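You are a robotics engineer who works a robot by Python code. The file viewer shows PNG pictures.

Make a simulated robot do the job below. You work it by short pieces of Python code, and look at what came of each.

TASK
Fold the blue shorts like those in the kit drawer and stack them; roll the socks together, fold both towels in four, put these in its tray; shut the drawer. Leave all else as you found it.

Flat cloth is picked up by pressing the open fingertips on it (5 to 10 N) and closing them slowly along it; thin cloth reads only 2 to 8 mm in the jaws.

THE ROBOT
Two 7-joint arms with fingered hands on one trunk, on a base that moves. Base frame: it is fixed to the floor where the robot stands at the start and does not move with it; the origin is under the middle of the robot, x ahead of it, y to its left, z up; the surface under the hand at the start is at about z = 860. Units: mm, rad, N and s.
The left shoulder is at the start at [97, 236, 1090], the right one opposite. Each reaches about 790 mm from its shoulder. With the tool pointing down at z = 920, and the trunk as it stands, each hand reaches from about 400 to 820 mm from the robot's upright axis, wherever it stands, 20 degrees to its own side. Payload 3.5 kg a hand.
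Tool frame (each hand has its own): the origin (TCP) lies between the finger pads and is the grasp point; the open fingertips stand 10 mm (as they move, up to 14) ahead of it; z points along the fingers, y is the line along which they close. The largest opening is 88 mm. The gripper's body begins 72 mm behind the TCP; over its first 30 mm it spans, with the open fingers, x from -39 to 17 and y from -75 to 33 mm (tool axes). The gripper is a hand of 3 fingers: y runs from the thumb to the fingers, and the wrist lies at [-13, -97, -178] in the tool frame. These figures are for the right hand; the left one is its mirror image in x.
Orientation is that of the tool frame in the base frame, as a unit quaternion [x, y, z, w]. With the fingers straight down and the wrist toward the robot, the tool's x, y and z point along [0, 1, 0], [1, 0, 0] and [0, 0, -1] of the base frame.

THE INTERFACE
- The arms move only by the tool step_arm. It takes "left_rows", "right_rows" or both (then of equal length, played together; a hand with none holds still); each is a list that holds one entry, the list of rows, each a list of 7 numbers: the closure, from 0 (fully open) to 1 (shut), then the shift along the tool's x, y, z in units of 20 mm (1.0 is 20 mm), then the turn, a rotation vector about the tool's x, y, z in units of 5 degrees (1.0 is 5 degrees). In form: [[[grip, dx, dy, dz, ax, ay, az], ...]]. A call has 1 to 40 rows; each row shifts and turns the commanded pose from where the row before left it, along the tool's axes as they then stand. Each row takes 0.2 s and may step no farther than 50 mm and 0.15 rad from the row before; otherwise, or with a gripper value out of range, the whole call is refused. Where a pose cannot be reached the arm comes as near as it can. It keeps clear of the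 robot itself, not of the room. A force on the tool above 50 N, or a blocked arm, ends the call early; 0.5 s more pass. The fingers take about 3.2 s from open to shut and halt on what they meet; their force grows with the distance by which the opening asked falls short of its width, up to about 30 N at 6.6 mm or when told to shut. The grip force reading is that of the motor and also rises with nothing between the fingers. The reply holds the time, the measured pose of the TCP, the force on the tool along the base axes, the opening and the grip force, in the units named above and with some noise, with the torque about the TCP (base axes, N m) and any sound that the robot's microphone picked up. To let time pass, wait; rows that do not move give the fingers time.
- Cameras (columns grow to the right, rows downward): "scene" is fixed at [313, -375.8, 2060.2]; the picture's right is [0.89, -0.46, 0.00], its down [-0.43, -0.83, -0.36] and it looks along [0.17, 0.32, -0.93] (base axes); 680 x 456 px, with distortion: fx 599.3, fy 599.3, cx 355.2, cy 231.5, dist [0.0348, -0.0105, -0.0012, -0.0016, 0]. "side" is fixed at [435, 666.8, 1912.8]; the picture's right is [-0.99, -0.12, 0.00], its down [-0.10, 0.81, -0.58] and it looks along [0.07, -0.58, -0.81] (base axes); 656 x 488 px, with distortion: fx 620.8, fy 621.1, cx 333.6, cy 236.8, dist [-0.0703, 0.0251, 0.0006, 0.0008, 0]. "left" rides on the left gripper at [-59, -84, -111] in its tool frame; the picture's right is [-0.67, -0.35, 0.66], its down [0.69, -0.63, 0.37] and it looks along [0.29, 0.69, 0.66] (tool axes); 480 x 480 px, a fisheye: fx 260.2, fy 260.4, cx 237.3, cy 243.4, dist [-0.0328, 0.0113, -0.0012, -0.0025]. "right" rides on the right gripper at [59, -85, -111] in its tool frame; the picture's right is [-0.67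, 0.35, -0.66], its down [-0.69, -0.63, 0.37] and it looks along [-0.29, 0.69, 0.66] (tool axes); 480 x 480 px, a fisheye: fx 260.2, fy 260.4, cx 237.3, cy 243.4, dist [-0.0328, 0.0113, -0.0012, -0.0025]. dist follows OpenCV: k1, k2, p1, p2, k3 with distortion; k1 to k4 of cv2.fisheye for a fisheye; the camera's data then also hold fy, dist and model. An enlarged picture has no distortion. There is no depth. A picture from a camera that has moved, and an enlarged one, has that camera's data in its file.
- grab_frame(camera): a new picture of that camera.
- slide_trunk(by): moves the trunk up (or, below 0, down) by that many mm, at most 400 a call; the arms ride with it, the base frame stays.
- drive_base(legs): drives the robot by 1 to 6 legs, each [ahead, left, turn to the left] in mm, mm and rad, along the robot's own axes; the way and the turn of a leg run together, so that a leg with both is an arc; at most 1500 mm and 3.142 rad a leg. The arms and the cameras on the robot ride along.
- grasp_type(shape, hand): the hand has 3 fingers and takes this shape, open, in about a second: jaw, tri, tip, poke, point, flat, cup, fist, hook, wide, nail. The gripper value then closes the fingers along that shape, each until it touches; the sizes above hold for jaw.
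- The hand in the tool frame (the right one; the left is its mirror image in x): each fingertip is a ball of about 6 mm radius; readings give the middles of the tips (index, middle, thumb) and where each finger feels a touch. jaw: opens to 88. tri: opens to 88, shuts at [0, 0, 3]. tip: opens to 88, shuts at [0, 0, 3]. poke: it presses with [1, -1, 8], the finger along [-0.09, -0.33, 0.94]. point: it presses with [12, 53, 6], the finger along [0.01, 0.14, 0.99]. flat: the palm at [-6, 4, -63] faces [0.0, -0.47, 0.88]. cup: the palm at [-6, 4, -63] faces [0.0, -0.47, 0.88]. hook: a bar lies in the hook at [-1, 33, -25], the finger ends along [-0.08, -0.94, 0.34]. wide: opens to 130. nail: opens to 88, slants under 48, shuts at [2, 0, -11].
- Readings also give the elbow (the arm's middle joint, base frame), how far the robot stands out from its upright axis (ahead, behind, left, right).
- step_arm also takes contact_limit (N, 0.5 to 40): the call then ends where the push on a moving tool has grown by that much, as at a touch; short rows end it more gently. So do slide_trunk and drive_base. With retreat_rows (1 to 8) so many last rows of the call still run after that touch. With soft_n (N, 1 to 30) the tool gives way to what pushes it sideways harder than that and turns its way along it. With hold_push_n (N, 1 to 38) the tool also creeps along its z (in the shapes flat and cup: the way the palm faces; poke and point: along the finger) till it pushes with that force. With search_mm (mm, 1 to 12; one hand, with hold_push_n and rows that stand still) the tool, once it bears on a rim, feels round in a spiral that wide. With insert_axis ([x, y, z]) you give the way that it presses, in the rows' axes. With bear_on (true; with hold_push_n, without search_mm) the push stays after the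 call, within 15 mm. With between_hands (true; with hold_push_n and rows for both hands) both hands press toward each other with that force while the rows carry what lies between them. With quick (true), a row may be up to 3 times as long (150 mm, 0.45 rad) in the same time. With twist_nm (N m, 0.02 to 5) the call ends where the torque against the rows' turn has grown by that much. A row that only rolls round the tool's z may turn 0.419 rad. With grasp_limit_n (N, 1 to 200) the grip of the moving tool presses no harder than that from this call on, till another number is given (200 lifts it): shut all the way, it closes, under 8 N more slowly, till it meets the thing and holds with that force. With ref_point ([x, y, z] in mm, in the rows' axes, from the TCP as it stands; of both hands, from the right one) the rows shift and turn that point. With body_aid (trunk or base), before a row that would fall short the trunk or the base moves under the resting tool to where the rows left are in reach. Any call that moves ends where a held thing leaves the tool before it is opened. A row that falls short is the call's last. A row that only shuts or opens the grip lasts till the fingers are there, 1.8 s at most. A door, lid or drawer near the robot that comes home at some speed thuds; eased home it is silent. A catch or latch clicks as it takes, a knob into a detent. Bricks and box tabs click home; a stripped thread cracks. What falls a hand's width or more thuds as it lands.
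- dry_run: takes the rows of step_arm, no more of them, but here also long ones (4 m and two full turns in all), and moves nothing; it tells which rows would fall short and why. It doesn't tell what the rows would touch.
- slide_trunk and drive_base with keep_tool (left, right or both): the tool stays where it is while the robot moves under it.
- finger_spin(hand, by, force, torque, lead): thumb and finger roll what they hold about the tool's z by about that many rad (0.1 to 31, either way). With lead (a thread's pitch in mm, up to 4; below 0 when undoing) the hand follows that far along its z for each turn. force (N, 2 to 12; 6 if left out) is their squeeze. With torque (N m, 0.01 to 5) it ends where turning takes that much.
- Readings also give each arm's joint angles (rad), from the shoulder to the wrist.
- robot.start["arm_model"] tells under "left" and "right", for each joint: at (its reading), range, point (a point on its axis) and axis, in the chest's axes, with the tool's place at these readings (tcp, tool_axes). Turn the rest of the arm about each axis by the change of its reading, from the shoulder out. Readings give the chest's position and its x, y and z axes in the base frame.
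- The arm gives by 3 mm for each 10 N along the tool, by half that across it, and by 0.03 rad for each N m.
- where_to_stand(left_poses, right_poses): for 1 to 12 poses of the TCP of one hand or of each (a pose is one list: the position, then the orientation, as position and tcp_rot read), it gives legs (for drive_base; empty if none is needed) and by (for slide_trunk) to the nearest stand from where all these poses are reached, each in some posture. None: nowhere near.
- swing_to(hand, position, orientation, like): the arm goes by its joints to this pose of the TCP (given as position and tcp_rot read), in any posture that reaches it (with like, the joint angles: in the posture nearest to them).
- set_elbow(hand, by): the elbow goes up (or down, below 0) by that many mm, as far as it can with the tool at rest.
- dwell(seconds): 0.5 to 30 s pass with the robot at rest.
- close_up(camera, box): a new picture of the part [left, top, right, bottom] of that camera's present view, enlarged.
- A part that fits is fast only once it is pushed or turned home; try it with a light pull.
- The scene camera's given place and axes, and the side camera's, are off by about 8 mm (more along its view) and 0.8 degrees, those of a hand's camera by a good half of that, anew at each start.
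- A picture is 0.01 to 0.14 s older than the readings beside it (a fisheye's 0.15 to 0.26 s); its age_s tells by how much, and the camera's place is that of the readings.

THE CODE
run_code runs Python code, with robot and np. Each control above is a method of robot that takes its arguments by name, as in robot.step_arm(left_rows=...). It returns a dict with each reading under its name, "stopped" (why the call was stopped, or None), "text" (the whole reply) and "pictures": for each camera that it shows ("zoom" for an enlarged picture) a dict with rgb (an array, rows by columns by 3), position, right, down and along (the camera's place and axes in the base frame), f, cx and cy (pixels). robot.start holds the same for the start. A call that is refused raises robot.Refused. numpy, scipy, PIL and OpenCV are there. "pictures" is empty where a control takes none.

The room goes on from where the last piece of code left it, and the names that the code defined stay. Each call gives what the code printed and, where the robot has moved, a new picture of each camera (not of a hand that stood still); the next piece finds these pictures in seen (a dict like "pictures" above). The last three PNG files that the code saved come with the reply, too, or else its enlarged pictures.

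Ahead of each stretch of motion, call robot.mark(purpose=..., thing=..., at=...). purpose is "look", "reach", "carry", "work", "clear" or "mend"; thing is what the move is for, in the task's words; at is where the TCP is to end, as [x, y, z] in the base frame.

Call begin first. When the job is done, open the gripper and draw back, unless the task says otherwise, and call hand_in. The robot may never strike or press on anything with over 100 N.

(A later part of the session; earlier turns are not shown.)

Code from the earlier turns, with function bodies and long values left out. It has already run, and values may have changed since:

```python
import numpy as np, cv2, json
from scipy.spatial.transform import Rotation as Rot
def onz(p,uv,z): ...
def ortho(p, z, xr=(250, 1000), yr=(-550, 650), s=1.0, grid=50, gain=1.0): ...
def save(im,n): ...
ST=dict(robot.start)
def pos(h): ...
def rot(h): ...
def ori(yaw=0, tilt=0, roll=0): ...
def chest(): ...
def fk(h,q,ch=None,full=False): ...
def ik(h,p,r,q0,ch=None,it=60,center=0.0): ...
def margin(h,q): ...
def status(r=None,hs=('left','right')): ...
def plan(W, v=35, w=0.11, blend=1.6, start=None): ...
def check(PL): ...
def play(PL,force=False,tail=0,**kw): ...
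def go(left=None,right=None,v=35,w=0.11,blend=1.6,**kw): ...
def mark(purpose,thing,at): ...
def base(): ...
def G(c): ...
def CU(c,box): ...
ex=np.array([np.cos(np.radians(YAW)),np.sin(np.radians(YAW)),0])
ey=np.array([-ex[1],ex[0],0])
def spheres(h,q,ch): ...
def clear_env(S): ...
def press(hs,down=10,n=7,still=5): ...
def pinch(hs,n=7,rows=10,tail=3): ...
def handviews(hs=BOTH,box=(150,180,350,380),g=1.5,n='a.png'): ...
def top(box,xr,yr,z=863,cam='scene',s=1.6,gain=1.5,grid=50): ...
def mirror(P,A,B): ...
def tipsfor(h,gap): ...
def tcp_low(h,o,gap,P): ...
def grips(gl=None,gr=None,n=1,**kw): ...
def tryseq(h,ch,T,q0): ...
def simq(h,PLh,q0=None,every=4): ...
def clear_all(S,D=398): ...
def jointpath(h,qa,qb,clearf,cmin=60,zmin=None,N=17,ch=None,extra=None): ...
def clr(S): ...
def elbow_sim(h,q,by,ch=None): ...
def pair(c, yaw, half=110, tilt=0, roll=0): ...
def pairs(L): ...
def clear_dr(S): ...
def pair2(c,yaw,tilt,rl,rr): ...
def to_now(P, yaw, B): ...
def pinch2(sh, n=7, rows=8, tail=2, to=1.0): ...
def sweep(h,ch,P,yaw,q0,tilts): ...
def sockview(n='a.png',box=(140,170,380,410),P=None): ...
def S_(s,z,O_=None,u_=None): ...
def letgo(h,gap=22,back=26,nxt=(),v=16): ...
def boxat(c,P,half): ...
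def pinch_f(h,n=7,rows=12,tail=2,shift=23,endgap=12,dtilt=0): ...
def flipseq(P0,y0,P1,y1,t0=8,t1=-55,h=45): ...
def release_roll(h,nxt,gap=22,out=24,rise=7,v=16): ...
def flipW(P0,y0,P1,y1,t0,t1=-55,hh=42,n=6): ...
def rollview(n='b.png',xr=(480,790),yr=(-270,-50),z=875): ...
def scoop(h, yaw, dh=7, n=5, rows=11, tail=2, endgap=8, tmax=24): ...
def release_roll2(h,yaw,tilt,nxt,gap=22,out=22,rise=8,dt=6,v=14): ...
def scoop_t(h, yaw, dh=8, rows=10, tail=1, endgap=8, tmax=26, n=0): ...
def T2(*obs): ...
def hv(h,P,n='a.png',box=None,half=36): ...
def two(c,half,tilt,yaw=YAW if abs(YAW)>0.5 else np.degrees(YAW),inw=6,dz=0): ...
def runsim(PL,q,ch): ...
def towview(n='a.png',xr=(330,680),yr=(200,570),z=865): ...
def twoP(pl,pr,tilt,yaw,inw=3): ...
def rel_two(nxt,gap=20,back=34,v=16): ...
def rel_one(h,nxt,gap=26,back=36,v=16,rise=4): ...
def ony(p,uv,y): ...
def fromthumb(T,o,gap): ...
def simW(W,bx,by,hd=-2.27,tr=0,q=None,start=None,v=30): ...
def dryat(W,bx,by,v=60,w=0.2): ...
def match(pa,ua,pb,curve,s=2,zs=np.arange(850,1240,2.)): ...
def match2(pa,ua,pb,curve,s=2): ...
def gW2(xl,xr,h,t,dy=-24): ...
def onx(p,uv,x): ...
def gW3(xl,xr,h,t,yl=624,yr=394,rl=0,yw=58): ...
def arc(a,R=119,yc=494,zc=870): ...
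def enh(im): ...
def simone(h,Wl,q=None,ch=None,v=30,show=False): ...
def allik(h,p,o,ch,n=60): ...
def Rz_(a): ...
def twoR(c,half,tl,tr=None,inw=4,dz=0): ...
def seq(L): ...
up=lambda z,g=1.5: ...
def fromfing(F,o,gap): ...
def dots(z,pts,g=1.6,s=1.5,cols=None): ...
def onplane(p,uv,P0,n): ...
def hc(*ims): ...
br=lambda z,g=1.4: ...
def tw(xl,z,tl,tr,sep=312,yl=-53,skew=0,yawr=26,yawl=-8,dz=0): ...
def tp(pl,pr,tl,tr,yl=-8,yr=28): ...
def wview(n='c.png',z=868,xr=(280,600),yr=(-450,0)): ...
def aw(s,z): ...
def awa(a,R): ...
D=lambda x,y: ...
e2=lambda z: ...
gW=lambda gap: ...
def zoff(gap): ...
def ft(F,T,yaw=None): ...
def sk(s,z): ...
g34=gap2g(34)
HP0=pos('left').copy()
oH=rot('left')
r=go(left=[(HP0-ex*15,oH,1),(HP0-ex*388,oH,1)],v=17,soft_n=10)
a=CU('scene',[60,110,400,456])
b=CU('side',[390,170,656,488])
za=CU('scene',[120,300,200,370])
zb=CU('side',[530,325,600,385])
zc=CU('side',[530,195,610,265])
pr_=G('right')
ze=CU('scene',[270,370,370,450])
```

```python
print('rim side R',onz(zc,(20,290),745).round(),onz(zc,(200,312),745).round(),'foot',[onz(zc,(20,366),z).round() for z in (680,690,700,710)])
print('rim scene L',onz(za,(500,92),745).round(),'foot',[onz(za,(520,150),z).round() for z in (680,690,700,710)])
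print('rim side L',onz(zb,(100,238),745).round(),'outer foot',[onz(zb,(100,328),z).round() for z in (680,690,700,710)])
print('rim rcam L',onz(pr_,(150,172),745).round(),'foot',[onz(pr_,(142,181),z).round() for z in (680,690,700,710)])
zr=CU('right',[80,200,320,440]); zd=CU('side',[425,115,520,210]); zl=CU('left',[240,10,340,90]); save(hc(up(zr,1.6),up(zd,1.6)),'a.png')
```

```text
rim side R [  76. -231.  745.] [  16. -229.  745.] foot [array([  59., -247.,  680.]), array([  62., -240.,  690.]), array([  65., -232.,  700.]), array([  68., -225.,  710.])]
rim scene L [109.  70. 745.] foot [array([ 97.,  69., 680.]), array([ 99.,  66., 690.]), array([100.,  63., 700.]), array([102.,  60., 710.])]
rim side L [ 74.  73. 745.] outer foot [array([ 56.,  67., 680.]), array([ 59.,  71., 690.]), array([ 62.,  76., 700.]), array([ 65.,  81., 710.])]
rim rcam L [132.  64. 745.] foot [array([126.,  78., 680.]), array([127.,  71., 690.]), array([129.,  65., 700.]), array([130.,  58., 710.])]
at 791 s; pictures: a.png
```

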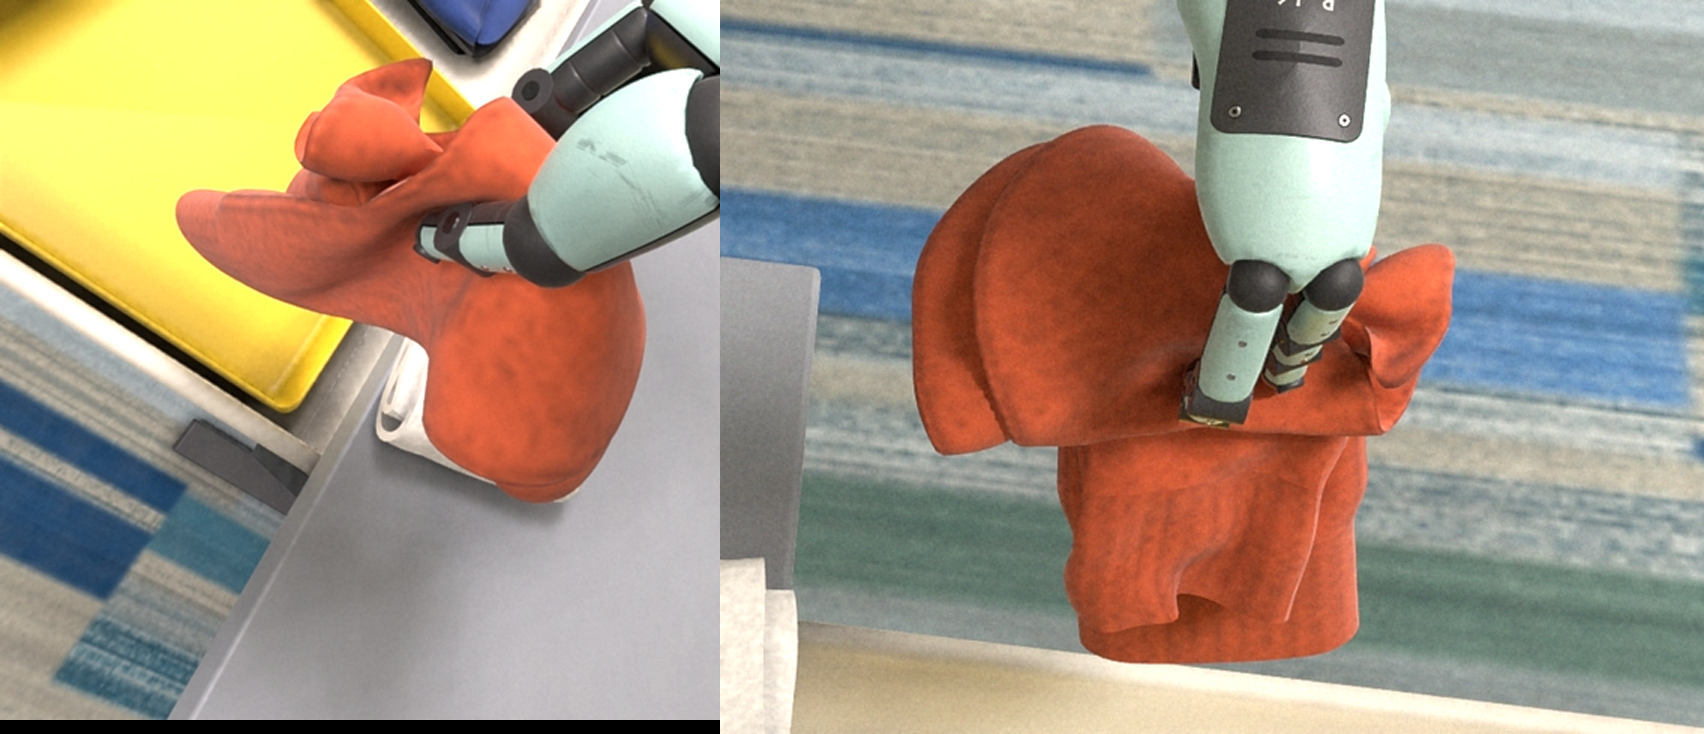

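```python
XS=238; YR=88
WR=[((XS+4,-130,960),ori(YR,-15),1),((XS,-104,870),ori(YR,-25),1),((XS,-106,815),ori(YR,-30),1),((XS,-148,772),ori(YR,-38),1),((XS,-186,738),ori(YR,-46),1)]
WR2=[((XS,-180,721),ori(YR,-58),1),((XS,-160,722),ori(YR,-16),.5),((XS,-150,790),ori(YR,-10),.5)]
print(check(plan({'right':WR+WR2},35,0.14)))
q_,*rr=simone('right',WR+WR2,show=True,v=45); print(rr)
pH=pos('left'); zH=rot('left').apply([0,0,1])
WL=[(pH-zH*38,rot('left'),g34),((-85,150,880),ori(0,50),g34),((20,200,930),ori(3,42),g34),((200,230,940),ori(5,35),g34)]
print(check(plan({'left':WL},35,0.14)))
q_,*rr=simone('left',WL,show=True,v=45); print(rr)
```

```text
['every row is in reach']
0 [ 246. -168. 1034.] [ 1.68  0.58 -0.78  1.23 -2.12  1.95  1.94]
3 [ 241. -121.  929.] [ 1.62  0.4  -0.94  1.17 -2.25  1.85  2.03]
6 [ 238. -106.  833.] [ 1.57  0.22 -1.09  0.98 -2.35  1.78  2.03]
9 [ 238. -150.  771.] [ 1.51  0.2  -1.22  0.9  -2.41  1.77  2.  ]
12 [ 238. -185.  735.] [ 1.5   0.14 -1.33  0.76 -2.46  1.79  1.95]
15 [ 238. -180.  722.] [ 1.55 -0.21 -1.4   0.14 -2.46  1.75  1.74]
18 [ 238. -175.  721.] [ 1.57 -0.21 -1.26  0.05 -2.39  1.64  1.68]
21 [ 238. -170.  721.] [ 1.56 -0.16 -1.01  0.05 -2.45  1.56  1.62]
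24 [ 238. -165.  722.] [ 1.54 -0.12 -0.59  0.05 -2.67  1.51  1.53]
27 [ 238. -161.  724.] [ 1.52 -0.08 -0.23  0.05 -2.82  1.48  1.41]
30 [ 238. -150.  790.] [ 1.62 -0.03 -0.1   0.05 -2.84  1.62  1.32]
[0.02, 64.8, np.float64(0.33), -9, 31]
['left hand would fall short: row 5, 6, 7, 8, 9, 10, 11, 12, 13, 14, 15 (row 5: joint 4 at its end (1 is at the shoulder); short by 31.0 mm and 0.07 rad; another posture of the arm reaches the last pose; with body_aid the robot looks for a place from which the rows are in reach)']
0 [-63. 131. 754.] [-0.05  1.12 -1.4   2.09 -1.16 -2.06  2.87]
3 [-84. 142. 828.] [-0.13  1.36 -1.47  2.47 -1.14 -2.06  2.73]
6 [-47. 168. 898.] [-1.13  0.61  0.06  2.49 -2.05 -0.53  2.82]
9 [ 65. 208. 933.] [-1.13  1.6   0.56  2.49 -0.53 -0.99  2.51]
12 [186. 228. 939.] [-1.07  1.89  0.85  2.35  0.16 -1.04  2.29]
[0.02, 76.1, np.float64(1.27), 229, 14]
at 791 s; pictures: scene, side
```

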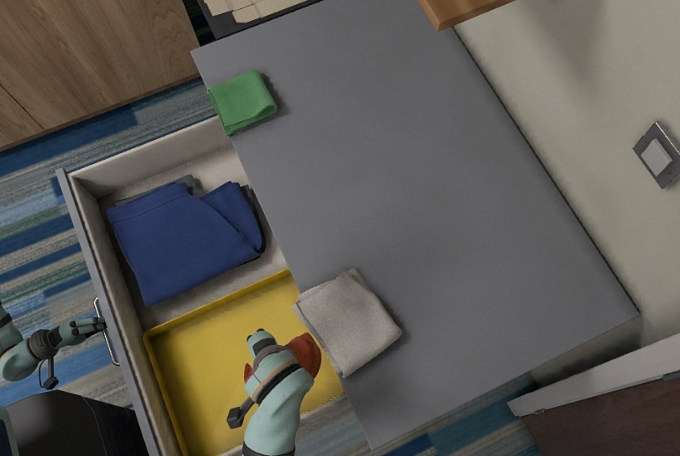

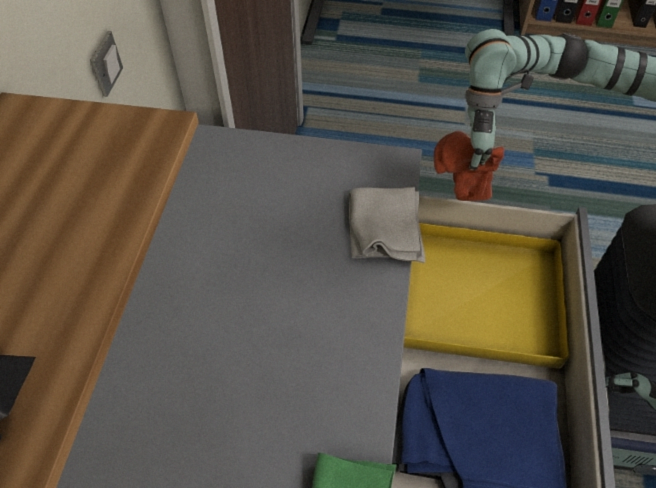

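```python
XS=94; YR=90
WR=[((190,-140,960),ori(YR,-15),1),((XS+8,-100,870),ori(YR,-27),1),((XS,-100,812),ori(YR,-32),1),((XS,-142,770),ori(YR,-39),1),((XS,-180,736),ori(YR,-47),1)]
WR2=[((XS,-172,719),ori(YR,-60),1),((XS,-152,720),ori(YR,-18),.5),((XS,-145,790),ori(YR,-10),.5)]
print(check(plan({'right':WR+WR2},35,0.14)))
q_,*rr=simone('right',WR+WR2,show=True,v=45); print(rr)
WL=[(pH-zH*40,rot('left'),g34),((-100,250,815),ori(0,62),g34),((-80,360,915),ori(5,58),g34),((90,405,950),ori(12,48),g34),((250,410,930),ori(15,40),g34)]
print(check(plan({'left':WL},35,0.14)))
q_,*rr=simone('left',WL,show=True,v=45); print(rr)
```

```text
['every row is in reach']
0 [ 239. -170. 1035.] [ 1.67  0.6  -0.78  1.27 -2.12  1.96  1.96]
3 [ 170. -131.  940.] [ 1.53  0.52 -0.9   1.58 -2.27  1.91  2.22]
6 [ 102. -101.  859.] [ 1.48  0.38 -1.1   1.7  -2.44  1.93  2.44]
9 [  94. -136.  776.] [ 1.41  0.37 -1.28  1.65 -2.53  1.9   2.45]
12 [  94. -178.  735.] [ 1.4   0.37 -1.42  1.59 -2.58  1.94  2.42]
15 [  94. -173.  721.] [ 1.46  0.22 -1.54  1.4  -2.58  2.02  2.38]
18 [  94. -168.  719.] [ 1.4   0.28 -1.47  1.48 -2.59  1.94  2.41]
21 [  94. -163.  719.] [ 1.32  0.38 -1.36  1.59 -2.59  1.83  2.44]
24 [  94. -158.  720.] [ 1.22  0.45 -1.26  1.68 -2.57  1.71  2.44]
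27 [  94. -153.  720.] [ 1.11  0.51 -1.15  1.75 -2.53  1.58  2.42]
30 [  94. -146.  780.] [ 1.09  0.59 -1.    1.89 -2.42  1.56  2.42]
[0.27, 0.2, np.float64(0.12), 187, 32]
['left hand would fall short: row 5, 6, 7, 8, 9, 10 (row 5: joint 7 at its end (1 is at the shoulder); short by 22.0 mm and 0.0 rad; another posture of the arm reaches the last pose; with body_aid the robot looks for a place from which the rows are in reach)']
0 [-64. 132. 753.] [-0.05  1.12 -1.4   2.09 -1.17 -2.06  2.87]
3 [-97. 224. 804.] [-0.99  1.15 -0.38  2.17 -1.61 -1.55  2.98]
6 [-87. 322. 881.] [-1.13  0.84  0.18  2.32 -1.71 -0.96  2.98]
9 [ -8. 379. 930.] [-1.13  0.81  0.66  2.33 -1.6  -0.44  2.98]
12 [114. 406. 947.] [-1.06  1.31  0.75  2.16 -0.63 -0.55  2.42]
15 [236. 410. 932.] [-0.9   1.86  0.54  1.83 -0.28 -0.69  2.57]
[0.02, 76.8, np.float64(0.7), 188, 17]
at 791 s; pictures: scene, side
```

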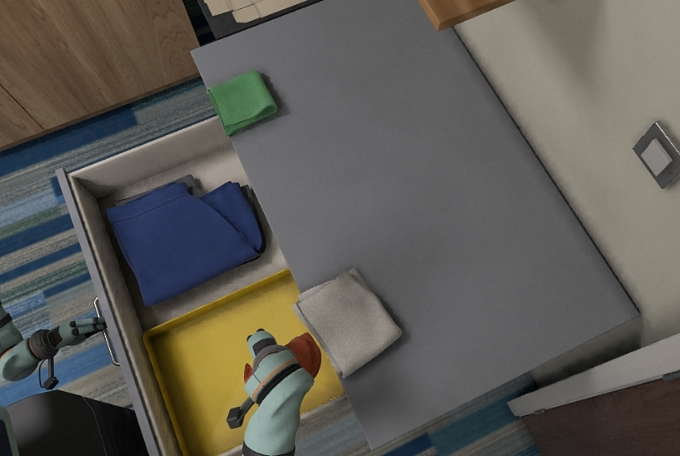

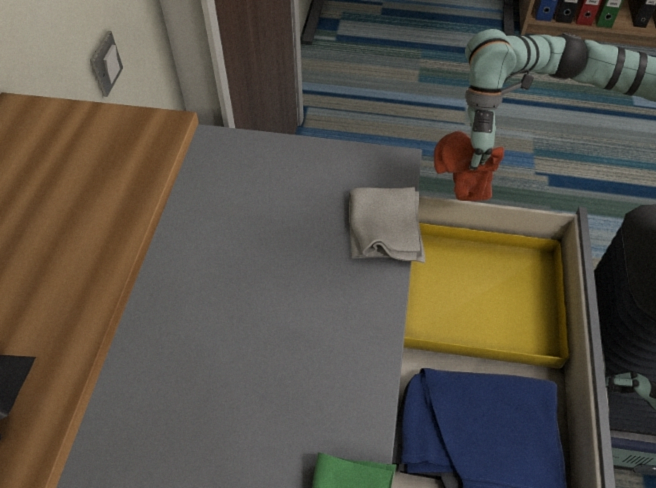

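```python
def clear_drawer(S):
    # front panel and side walls of the open drawer, as boxes in the desk's axes
    P=S[:,:3]; a=P@ex; b=P@ey; z=P[:,2]; d=[]
    for (a0,a1,b0,b1,z1) in ((-34,-8,-266,502,833),(-20,360,-262,-245,816),(-20,360,478,498,816)):
        dd=np.sqrt(np.maximum(0,np.maximum(a0-a,a-a1))**2+np.maximum(0,np.maximum(b0-b,b-b1))**2+np.maximum(0,np.maximum(660-z,z-z1))**2)-S[:,3]; d.append(dd)
    return np.min(d,0)
def simfull(h,Wl,q=None,v=30,skip=0):
    ch=chest(); q=np.array(ST[h+'_joint angles']) if q is None else np.array(q)
    f=fk(h,q,ch,True); PL=plan({h:Wl},v,0.08,1.6,start={h:(f[0],Rot.from_matrix(f[1]),0.5)})[h]; mg=9;er=0;cd=999;env=999;jm=0
    for i,(p,o,g) in enumerate(PL):
        q2,e=ik(h,p,o,q,ch,30,0.0); jm=max(jm,np.abs(q2-q).max()); q=q2; mg=min(mg,margin(h,q)); er=max(er,e); S=spheres(h,q,ch)
        if i>=skip: cd=min(cd,clear_drawer(S).min()); env=min(env,clear_env(S))
    return q.round(2),dict(marg=round(mg,2),err=round(er,1),drawer=round(cd),env=round(env),jump=round(float(jm),2),n=len(PL))
for y1,yw1,y2,yw2 in ((150,-25,170,-45),(170,-25,220,-40),(150,-35,170,-60),(190,-20,260,-35),(135,-30,140,-55)):
    WL=[(pH-zH*40,rot('left'),g34),((-92,y1,815),ori(yw1,58),g34),((-70,y2,900),ori(yw2,48),g34),((80,310,945),ori(yw2/2,42),g34),((250,405,930),ori(12,40),g34)]
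    print((y1,yw1,y2,yw2),simfull('left',WL,skip=2),check(plan({'left':WL},35,0.14))[0][:90])
print(simfull('right',WR+WR2))
```

```text
(150, -25, 170, -45) (array([ 2.75,  2.55, -2.55,  1.76, -1.84,  0.35,  2.98]), {'marg': 0.02, 'err': 110.7, 'drawer': 39, 'env': 242, 'jump': 2.51, 'n': 28}) left hand would fall short: row 6, 7, 8, 9, 10, 11, 12, 13, 14 (row 6: joint 7 at its end 
(170, -25, 220, -40) (array([ 2.05,  1.95, -2.45,  1.86, -0.46, -0.64,  2.67]), {'marg': 0.02, 'err': 114.7, 'drawer': 33, 'env': 188, 'jump': 1.3, 'n': 25}) left hand would fall short: row 5, 6, 7, 8, 9, 10, 11, 12, 13, 14 (row 5: joint 7 at its e
(150, -35, 170, -60) (array([ 2.12,  1.95, -2.53,  1.85, -0.46, -0.64,  2.66]), {'marg': 0.02, 'err': 133.5, 'drawer': 25, 'env': 188, 'jump': 2.36, 'n': 33}) left hand would fall short: row 6, 7, 8, 9, 10, 11, 12, 13, 14, 15, 16 (row 6: joint 7 at 
(190, -20, 260, -35) (array([ 2.11,  1.95, -2.52,  1.85, -0.46, -0.64,  2.67]), {'marg': 0.02, 'err': 103.9, 'drawer': 33, 'env': 188, 'jump': 1.96, 'n': 23}) left hand would fall short: row 4, 5, 6, 7, 8, 9 (row 4: joint 7 at its end (1 is at the s
(135, -30, 140, -55) (array([ 2.14,  1.95, -2.55,  1.85, -0.47, -0.64,  2.66]), {'marg': 0.02, 'err': 115.2, 'drawer': 35, 'env': 188, 'jump': 0.52, 'n': 32}) left hand would fall short: row 7, 8, 9, 10, 11, 12, 13, 14, 15, 16 (row 7: joint 7 at its
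(array([ 1.1 ,  0.59, -0.98,  1.91, -2.4 ,  1.56,  2.42]), {'marg': 0.27, 'err': 0.2, 'drawer': 28, 'env': 187, 'jump': 0.09, 'n': 30})
at 791 s; pictures: scene, side
```

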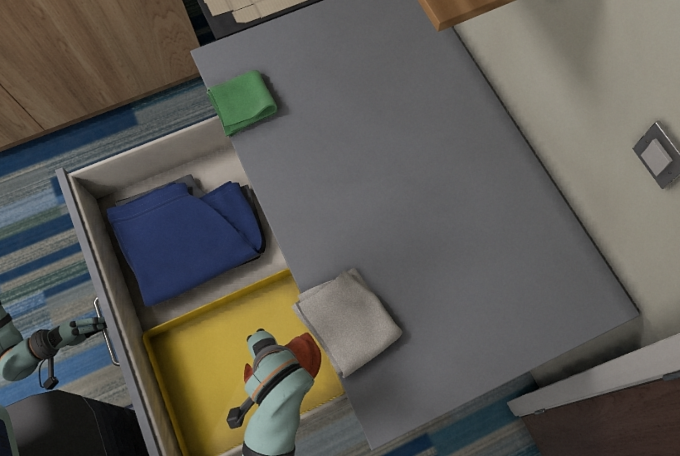

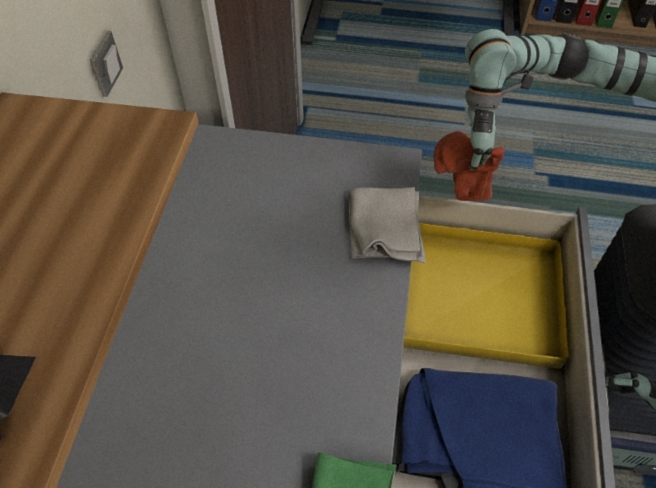

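```python
import time
ch=chest(); qL=np.array(ST['left_joint angles']); oH=rot('left')
qa,e=ik('left',pH-zH*40,oH,qL,ch,60,0.0); print(qa.round(2),e)
oG=ori(12,38); pG=(270,412,915)
sol=allik('left',pG,oG,ch,40)
for qb in sol:
    cd=999
    for t in np.linspace(0,1,21)[1:]: cd=min(cd,clear_drawer(spheres('left',qa+(qb-qa)*t,ch)).min())
    print(qb.round(2),round(margin('left',qb),2),fk('left',qb,ch,True)[2][3].round(),'drawer',round(cd),'dq',np.abs(qb-qa).max().round(2))
rs=np.random.RandomState(3); best=[]; t0=time.time()
while time.time()-t0<40:
    a=rs.rand(10)
    WL=[(pH-zH*40,oH,g34),((-105+20*a[0],140+140*a[1],800+30*a[2]),ori(-10+50*a[3],40+35*a[4])*Rz_(-60+120*a[5]),g34),((-80,200+200*a[6],905),ori(-10+50*a[7],30+40*a[8])*Rz_(-60+120*a[9]),g34),((90,400,945),ori(15,42),g34),(pG,oG,g34)]
    q_,d=simfull('left',WL,v=50,skip=2)
    if d['err']<1.5 and d['drawer']>15 and d['jump']<0.6: best.append((d['n'],d,a.round(2).tolist(),q_.tolist()))
best.sort(key=lambda x:-x[1]['marg']); print(len(best))
for b in best[:6]: print(b)
```

```text
[-0.1   1.13 -1.42  2.12 -1.2  -2.1   2.88] 0.008546040519457752
[ 0.45  0.49  0.78  1.76 -2.83  1.17  2.49] 0.03 [-114.  252.  838.] drawer -58 dq 3.27
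[ 0.46  0.48  0.79  1.76  0.95 -1.18 -0.02] 0.76 [-112.  250.  838.] drawer -58 dq 2.9
[ 0.03  1.2   0.24  1.73 -2.8   0.56 -2.52] 0.06 [-201.  392.  978.] drawer -58 dq 5.4
[ 1.44  1.86 -1.85  1.77  2.4   0.59 -0.76] 0.46 [-145.  393. 1166.] drawer -58 dq 3.64
[ 0.58  1.85 -0.93  1.76 -0.34 -0.55  2.56] 0.45 [-155.  398. 1151.] drawer -58 dq 1.55
[1.63 0.27 2.05 1.77 2.55 1.75 0.9 ] 0.31 [  95.  103. 1045.] drawer -54 dq 3.86
[ 0.75  1.86 -1.12  1.77  2.49  0.56 -0.84] 0.37 [-153.  397. 1155.] drawer -58 dq 3.72
[ 1.58  1.86 -2.    1.77 -0.45 -0.6   2.7 ] 0.3 [-144.  392. 1168.] drawer -58 dq 1.67
[ 0.08  1.75 -0.32  1.73 -0.21 -0.49  2.29] 0.71 [-170.  405. 1124.] drawer -56 dq 1.61
[ 1.15  0.15  1.54  1.77  0.78 -1.67 -0.64] 0.55 [ 38. 115. 913.] drawer -51 dq 3.52
[-0.76  2.49 -0.13  1.67 -0.4  -0.96 -2.73] 0.08 [ -57.  307. 1232.] drawer -28 dq 5.61
[-0.05  1.56 -0.02  1.72  0.09 -0.45  1.76] 0.79 [-190.  410. 1073.] drawer -58 dq 1.65
0
at 791 s; pictures: none, as the robot has not moved
```

```python
bx,by,_=base()
def clear_col(S):
    P=S[6:,:3]-[bx,by,0]; a=P@ex; b=P@ey; z=P[:,2]
    return (np.sqrt(np.maximum(0,a-215)**2+np.maximum(0,np.abs(b)-185)**2+np.maximum(0,z-900)**2)-S[6:,3]).min()
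print('col now',clear_col(spheres('left',qa,ch)),clear_drawer(spheres('left',qa,ch)).round())
qb,_=ik('left',pG,oG,[0.58,1.85,-0.93,1.76,-0.34,-0.55,2.56],ch,80,0.3); print(qb.round(2))
from scipy.optimize import minimize
def jpath(v,n=24):
    q1=v[:7]; q2=v[7:]; t=np.linspace(0,1,n)[:,None]
    return (1-t)**3*qa+3*(1-t)**2*t*q1+3*(1-t)*t**2*q2+t**3*qb
def cost(v):
    Q=jpath(v); c=0; P=[]
    for q in Q:
        S=spheres('left',q,ch); p=fk('left',q,ch,True)[0]; P.append(p)
        S=np.vstack([S,[*p,24]])
        c+=(np.maximum(0,32-clear_drawer(S))**2).sum()*0.02+max(0,12-clear_col(S))**2*0.02+max(0,0.12-margin('left',q))**2*3000
    return c+np.linalg.norm(np.diff(np.array(P),axis=0),axis=1).sum()*0.02+(np.diff(Q,axis=0)**2).sum()*12
out=[]
for seed in range(3):
    rs=np.random.RandomState(seed); v0=np.r_[qa+(qb-qa)*0.2+[-0.3,0.8,0,0.3,0,0.5,-0.3]+rs.randn(7)*0.2*seed,qa+(qb-qa)*0.7+[0,0.5,0,0.5,0,0.3,-0.2]+rs.randn(7)*0.2*seed]
    res=minimize(cost,v0,method='BFGS',options=dict(maxiter=25,eps=1e-3)); out.append((res.fun,res.x)); print(round(res.fun,1))
vb=min(out,key=lambda x:x[0])[1]
for q in jpath(vb,13):
    f=fk('left',q,ch,True); S=spheres('left',q,ch); print(f[0].round(),f[1][:,2].round(2),f[1][:,1].round(2),q.round(2),round(clear_drawer(S).min()),round(clear_col(S)))
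```

```text
col now -3.041285667950177 [270. 254. 241. 230. 222. 217. 222. 213. 208. 208. 211. 213. 200. 149.
 150. 102.  59. 176.]
[ 0.01  1.7  -0.21  1.73 -0.14 -0.48  2.16]
26.1
23.4
61.5
[-85. 132. 763.] [ 0.9  -0.04 -0.44] [ 0.44 -0.01  0.9 ] [-0.1   1.13 -1.42  2.12 -1.2  -2.1   2.88] 59 -3
[-87. 183. 815.] [ 0.94 -0.02 -0.34] [ 0.32 -0.27  0.91] [-0.15  1.4  -1.39  2.19 -1.28 -2.17  2.84] 65 70
[-74. 216. 858.] [ 0.96 -0.02 -0.29] [ 0.25 -0.47  0.84] [-0.18  1.65 -1.34  2.26 -1.3  -2.18  2.8 ] 62 128
[-50. 238. 890.] [ 0.96 -0.01 -0.3 ] [ 0.22 -0.64  0.74] [-0.2   1.88 -1.27  2.32 -1.28 -2.13  2.75] 61 161
[-17. 255. 911.] [ 0.94  0.03 -0.33] [ 0.24 -0.76  0.61] [-0.21  2.08 -1.19  2.36 -1.2  -2.04  2.7 ] 65 181
[ 21. 270. 924.] [ 0.92  0.11 -0.37] [ 0.29 -0.83  0.48] [-0.21  2.24 -1.09  2.39 -1.1  -1.9   2.64] 76 202
[ 61. 287. 931.] [ 0.89  0.22 -0.4 ] [ 0.38 -0.85  0.37] [-0.19  2.36 -0.98  2.39 -0.97 -1.74  2.58] 69 222
[100. 306. 936.] [ 0.83  0.34 -0.43] [ 0.49 -0.82  0.3 ] [-0.17  2.42 -0.86  2.37 -0.82 -1.54  2.51] 59 231
[138. 325. 939.] [ 0.76  0.44 -0.47] [ 0.61 -0.74  0.28] [-0.15  2.43 -0.74  2.32 -0.66 -1.33  2.45] 61 239
[174. 343. 940.] [ 0.68  0.5  -0.54] [ 0.72 -0.62  0.33] [-0.11  2.37 -0.61  2.23 -0.51 -1.12  2.38] 71 246
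[211. 358. 939.] [ 0.61  0.47 -0.64] [ 0.79 -0.43  0.43] [-0.07  2.23 -0.47  2.11 -0.36 -0.89  2.31] 95 265
[245. 378. 935.] [ 0.58  0.34 -0.74] [ 0.82 -0.18  0.55] [-0.03  2.01 -0.34  1.94 -0.24 -0.68  2.24] 131 295
[270. 412. 915.] [ 0.6   0.13 -0.79] [0.77 0.16 0.62] [ 0.01  1.7  -0.21  1.73 -0.14 -0.48  2.16] 112 333
at 791 s; pictures: none, as the robot has not moved
```

```python
pH=pos('left'); oH=rot('left')
rel=[(pH+ex*4*t,oH,g34) for t in (0.5,1,1,1,1,1)]
WL=[(pH-zH*40,oH,g34)]+[(lambda f:(f[0],Rot.from_matrix(f[1]),g34))(fk('left',q,ch,True)) for q in jpath(vb,13)[1:]]
PLl=rel+plan({'left':WL},34,0.14,1.4,start={'left':rel[-1]})['left']; print(len(PLl))
WRa=[((190,-140,960),ori(YR,-15),1),((XS+8,-102,880),ori(YR,-26),1),((XS,-100,832),ori(YR,-30),1)]
for v in np.arange(30,8,-0.5):
    PLr=plan({'right':WRa},v,0.1)['right']
    if len(PLr)>=len(PLl)-6: break
PLr=[(pos('right'),rot('right'),1)]*(len(PLl)-len(PLr))+PLr
PL={'left':PLl,'right':PLr}; print(len(PLr),check(PL))
q=np.array(ST['left_joint angles']); w=[]
for p,o,g in PLl:
    q,e=ik('left',p,o,q,ch,30,0.0); w.append((round(e),round(margin('left',q),2),round(clear_drawer(spheres('left',q,ch)).min())))
print(w,q.round(2))
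```

```text
29
29 ['every row is in reach']
[(0, 0.14, 21), (0, 0.14, 19), (0, 0.14, 19), (0, 0.14, 19), (0, 0.14, 19), (0, 0.14, 19), (0, 0.14, 30), (0, 0.12, 53), (0, 0.15, 62), (0, 0.16, 64), (0, 0.18, 61), (0, 0.21, 60), (0, 0.21, 59), (0, 0.17, 61), (0, 0.14, 67), (0, 0.12, 76), (0, 0.11, 71), (0, 0.12, 61), (0, 0.15, 58), (0, 0.2, 62), (0, 0.26, 70), (0, 0.33, 81), (0, 0.4, 97), (0, 0.48, 111), (0, 0.55, 126), (0, 0.62, 133), (0, 0.69, 128), (0, 0.64, 117), (0, 0.63, 112)] [ 0.15  1.79 -0.42  1.74 -0.25 -0.51  2.38]
at 791 s; pictures: scene, side
```

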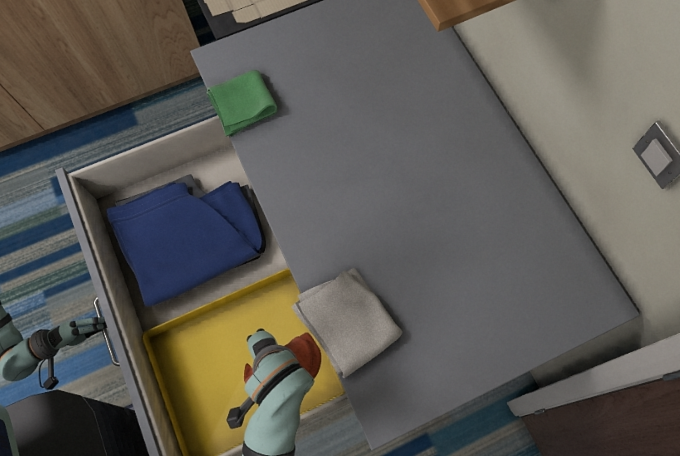

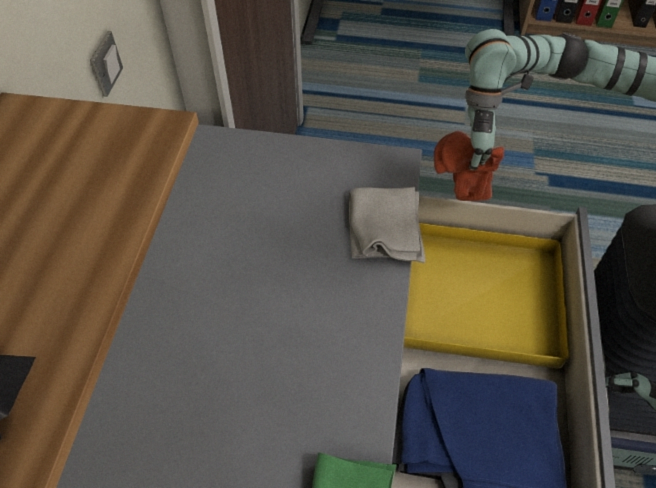

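```python
mark('clear','kit drawer handle',pH-zH*40)
r=play({'left':PLl[:6]}); status(r,['left']); print(np.round(ST['left_fingertips'],1).tolist())
if ST['left_fingertips'][2][1]<-15 and ST['left_fingertips'][0][1]>15:
    mark('carry','socks',WRa[-1][0])
    r=play({'left':PLl[6:],'right':PLr[6:]},tail=1); status(r)
    zr=CU('right',[80,170,340,430]); zd=CU('side',[450,200,590,340]); save(hc(up(zr,1.6),up(zd,1.7)),'a.png')
```

```text
stopped: None | t 792.3 {'left_mean force': [4.03, -0.93, 0.2], 'right_mean force': [0.52, -0.53, -0.4], "left joints allow a turn about the tool's z of": [2.094, -0.349]}
left p [-48.9, 130.4, 746.0] F [3.8, -0.9, 0.1] gap 34.3 gf 0.0 q [-0.02, 1.11, -1.39, 2.07, -1.15, -2.03, 2.86] el [-249.0, 367.0, 928.0]
base [-311.5, -126.3, -0.047] trunk [-172.0, 282.0]
[[-5.0, 22.6, 2.2], [9.2, 21.8, 2.6], [0.1, -23.0, 2.0]]
stopped: None | t 798.2 {"left joints allow a turn about the tool's z of": [0.175, -3.316], "right joints allow a turn about the tool's z of": [0.524, -1.571]}
left p [269.0, 412.5, 915.7] F [3.3, -0.1, 1.1] gap 34.3 gf 0.1 q [0.12, 1.81, -0.41, 1.75, -0.27, -0.53, 2.43] el [-168.0, 401.0, 1141.0]
right p [93.4, -100.2, 832.5] F [0.5, -0.2, 1.1] gap 0.0 gf 12.9 q [1.46, 0.36, -1.16, 1.7, -2.46, 1.9, 2.49] el [63.0, -380.0, 1012.0]
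base [-311.5, -126.3, -0.047] trunk [-172.0, 282.0]
at 798 s; pictures: scene, right, left, side, a.png
```

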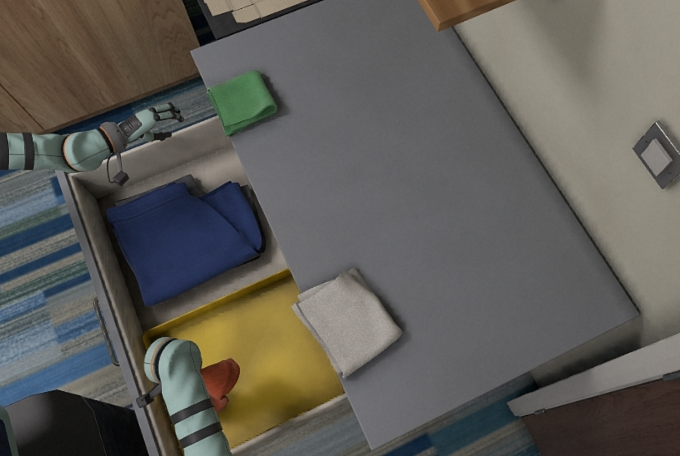

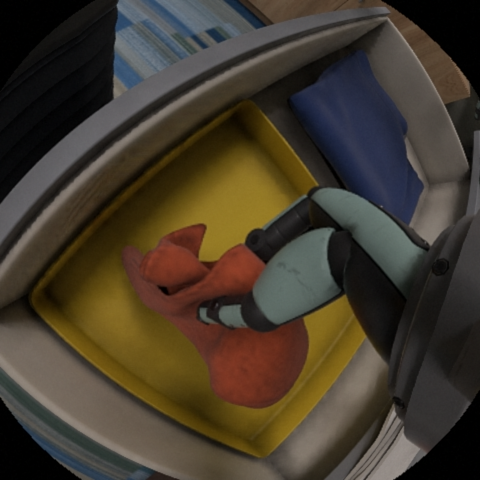

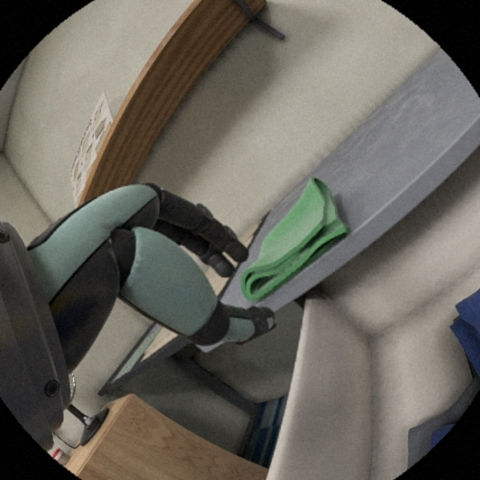

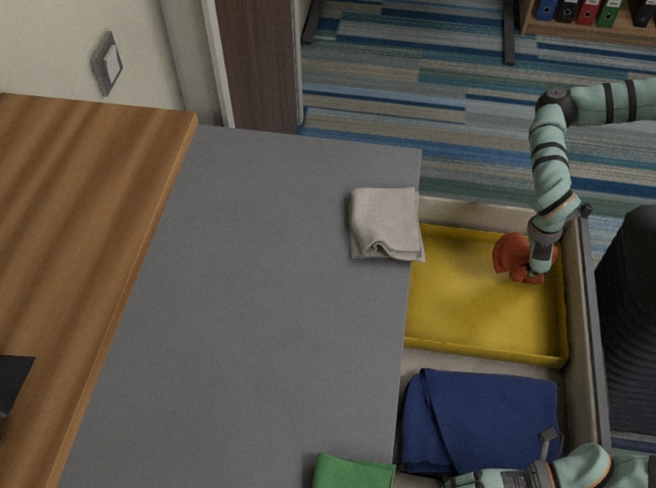

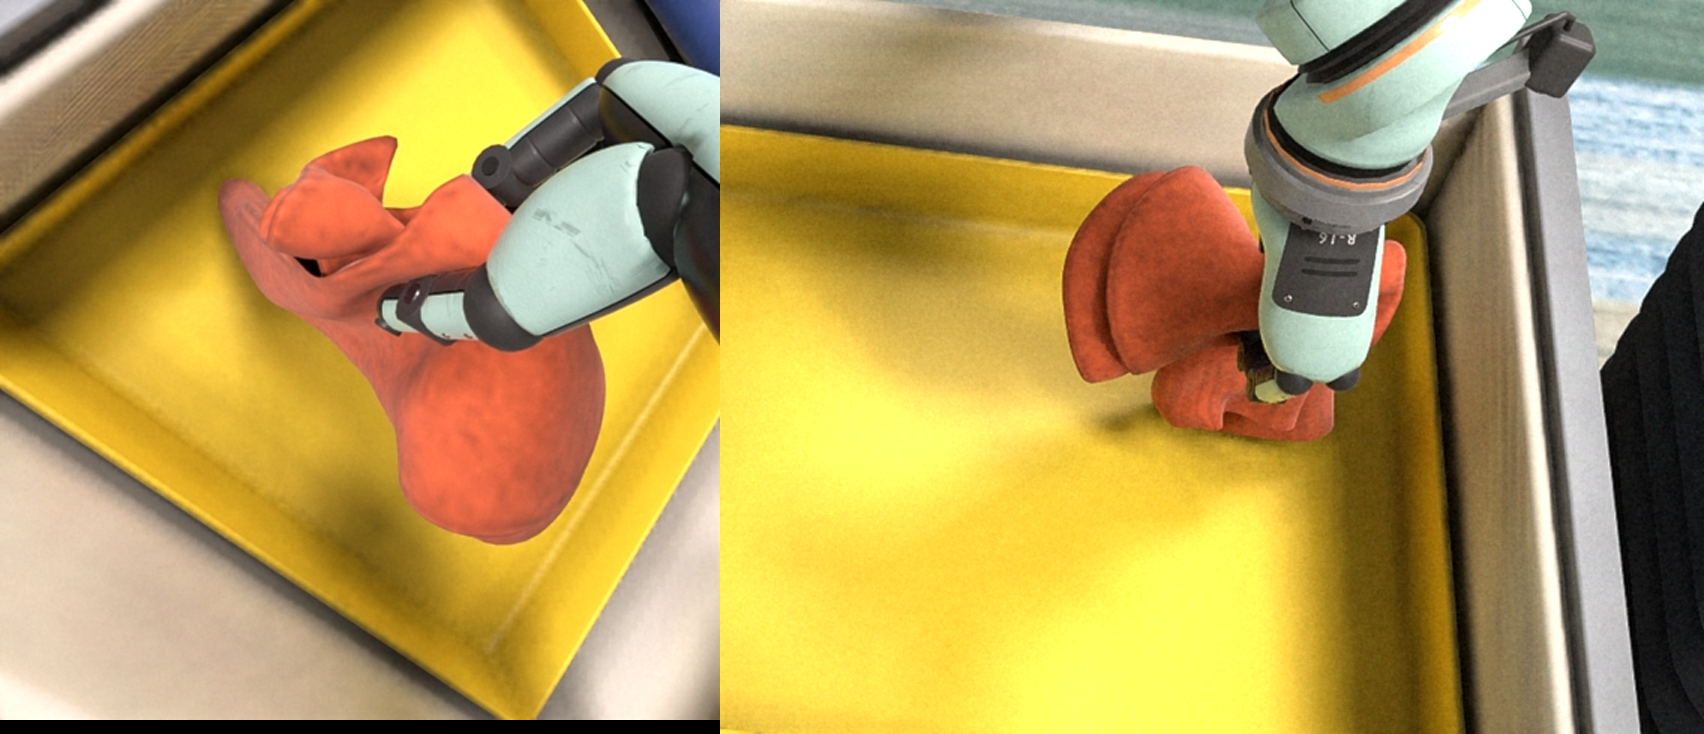

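```python
print('tail',T2((zr,(230,180),1.5),(zd,(611,434),1.5)))
p2=G('right'); z1=CU('right',[200,90,290,170]); z2=CU('right',[20,255,100,335]); zc2=CU('side',[530,225,580,265]); za2=CU('scene',[135,320,175,350])
save(hc(enh(z1['rgb']),enh(z2['rgb']),enh(zc2['rgb'])),'a.png')
print('floor FL',T2((p2,(237,118),1),(pr_,(217,300),2)), 'floor FR',T2((p2,(48,296),1),(zc,(212,395),1)))
print('rim FL',T2((p2,(247,100),1),(zb,(350,266),1)),'rim FR',T2((p2,(29,297),1),(zc,(250,325),1)),'rim BR',T2((p2,(262,457),1),(ze,(482,131),1)))
print('foot R',[onz(zr,np.array((250,490))/1.5,z).round() for z in (680,690,700,710)],'side foot',[onz(zd,np.array((250,222))/1.5,z).round() for z in (680,690,700,710)])
```

```text
tail (array([  37.6, -126. ,  713.3]), [0.5, 0.5])
floor FL (array([ 16.9,  78.2, 684.2]), [5.4, 5.4]) floor FR (array([   6.5, -219.5,  713.7]), [2.8, 2.8])
rim FL (array([  9.9,  71.6, 742. ]), [0.6, 0.6]) rim FR (array([  -1. , -225.2,  744.2]), [1.0, 1.0]) rim BR (array([ 346.3, -244.1,  741.4]), [2.5, 2.5])
foot R [array([ 163., -244.,  680.]), array([ 158., -239.,  690.]), array([ 154., -235.,  700.]), array([ 150., -231.,  710.])] side foot [array([ 186., -247.,  680.]), array([ 188., -240.,  690.]), array([ 190., -232.,  700.]), array([ 192., -225.,  710.])]
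at 798 s; pictures: a.png
```

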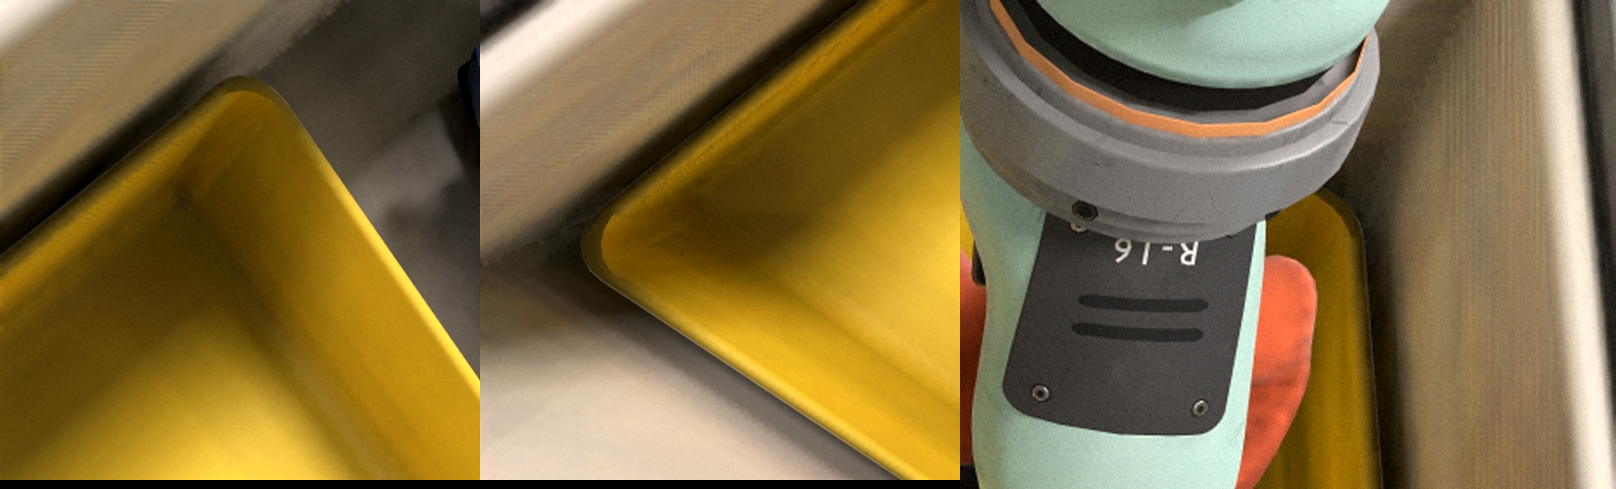

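```python
XS=97
mark('carry','socks',(XS,-188,740))
r=go(right=[((XS,-104,812),ori(YR,-30),1),((XS,-135,795),ori(YR,-33),1),((XS,-165,767),ori(YR,-38),1),((XS,-188,742),ori(YR,-44),1)],v=12,tail=1); status(r,['right'])
zr=CU('right',[80,150,360,430]); zd=CU('side',[470,215,580,320]); zs=CU('scene',[150,350,270,456]); save(hc(up(zr,1.6),up(zd,1.8)),'a.png'); save(up(zs,1.6),'b.png')
```

```text
stopped: None | t 801.4 {"right joints allow a turn about the tool's z of": [0.524, -1.571]}
right p [97.1, -187.9, 741.4] F [1.1, 0.0, -0.1] gap 0.0 gf 13.0 q [1.37, 0.45, -1.38, 1.68, -2.56, 1.88, 2.44] el [51.0, -414.0, 988.0]
base [-311.5, -126.3, -0.047] trunk [-172.0, 282.0]
at 801 s; pictures: scene, right, side, a.png, b.png
```

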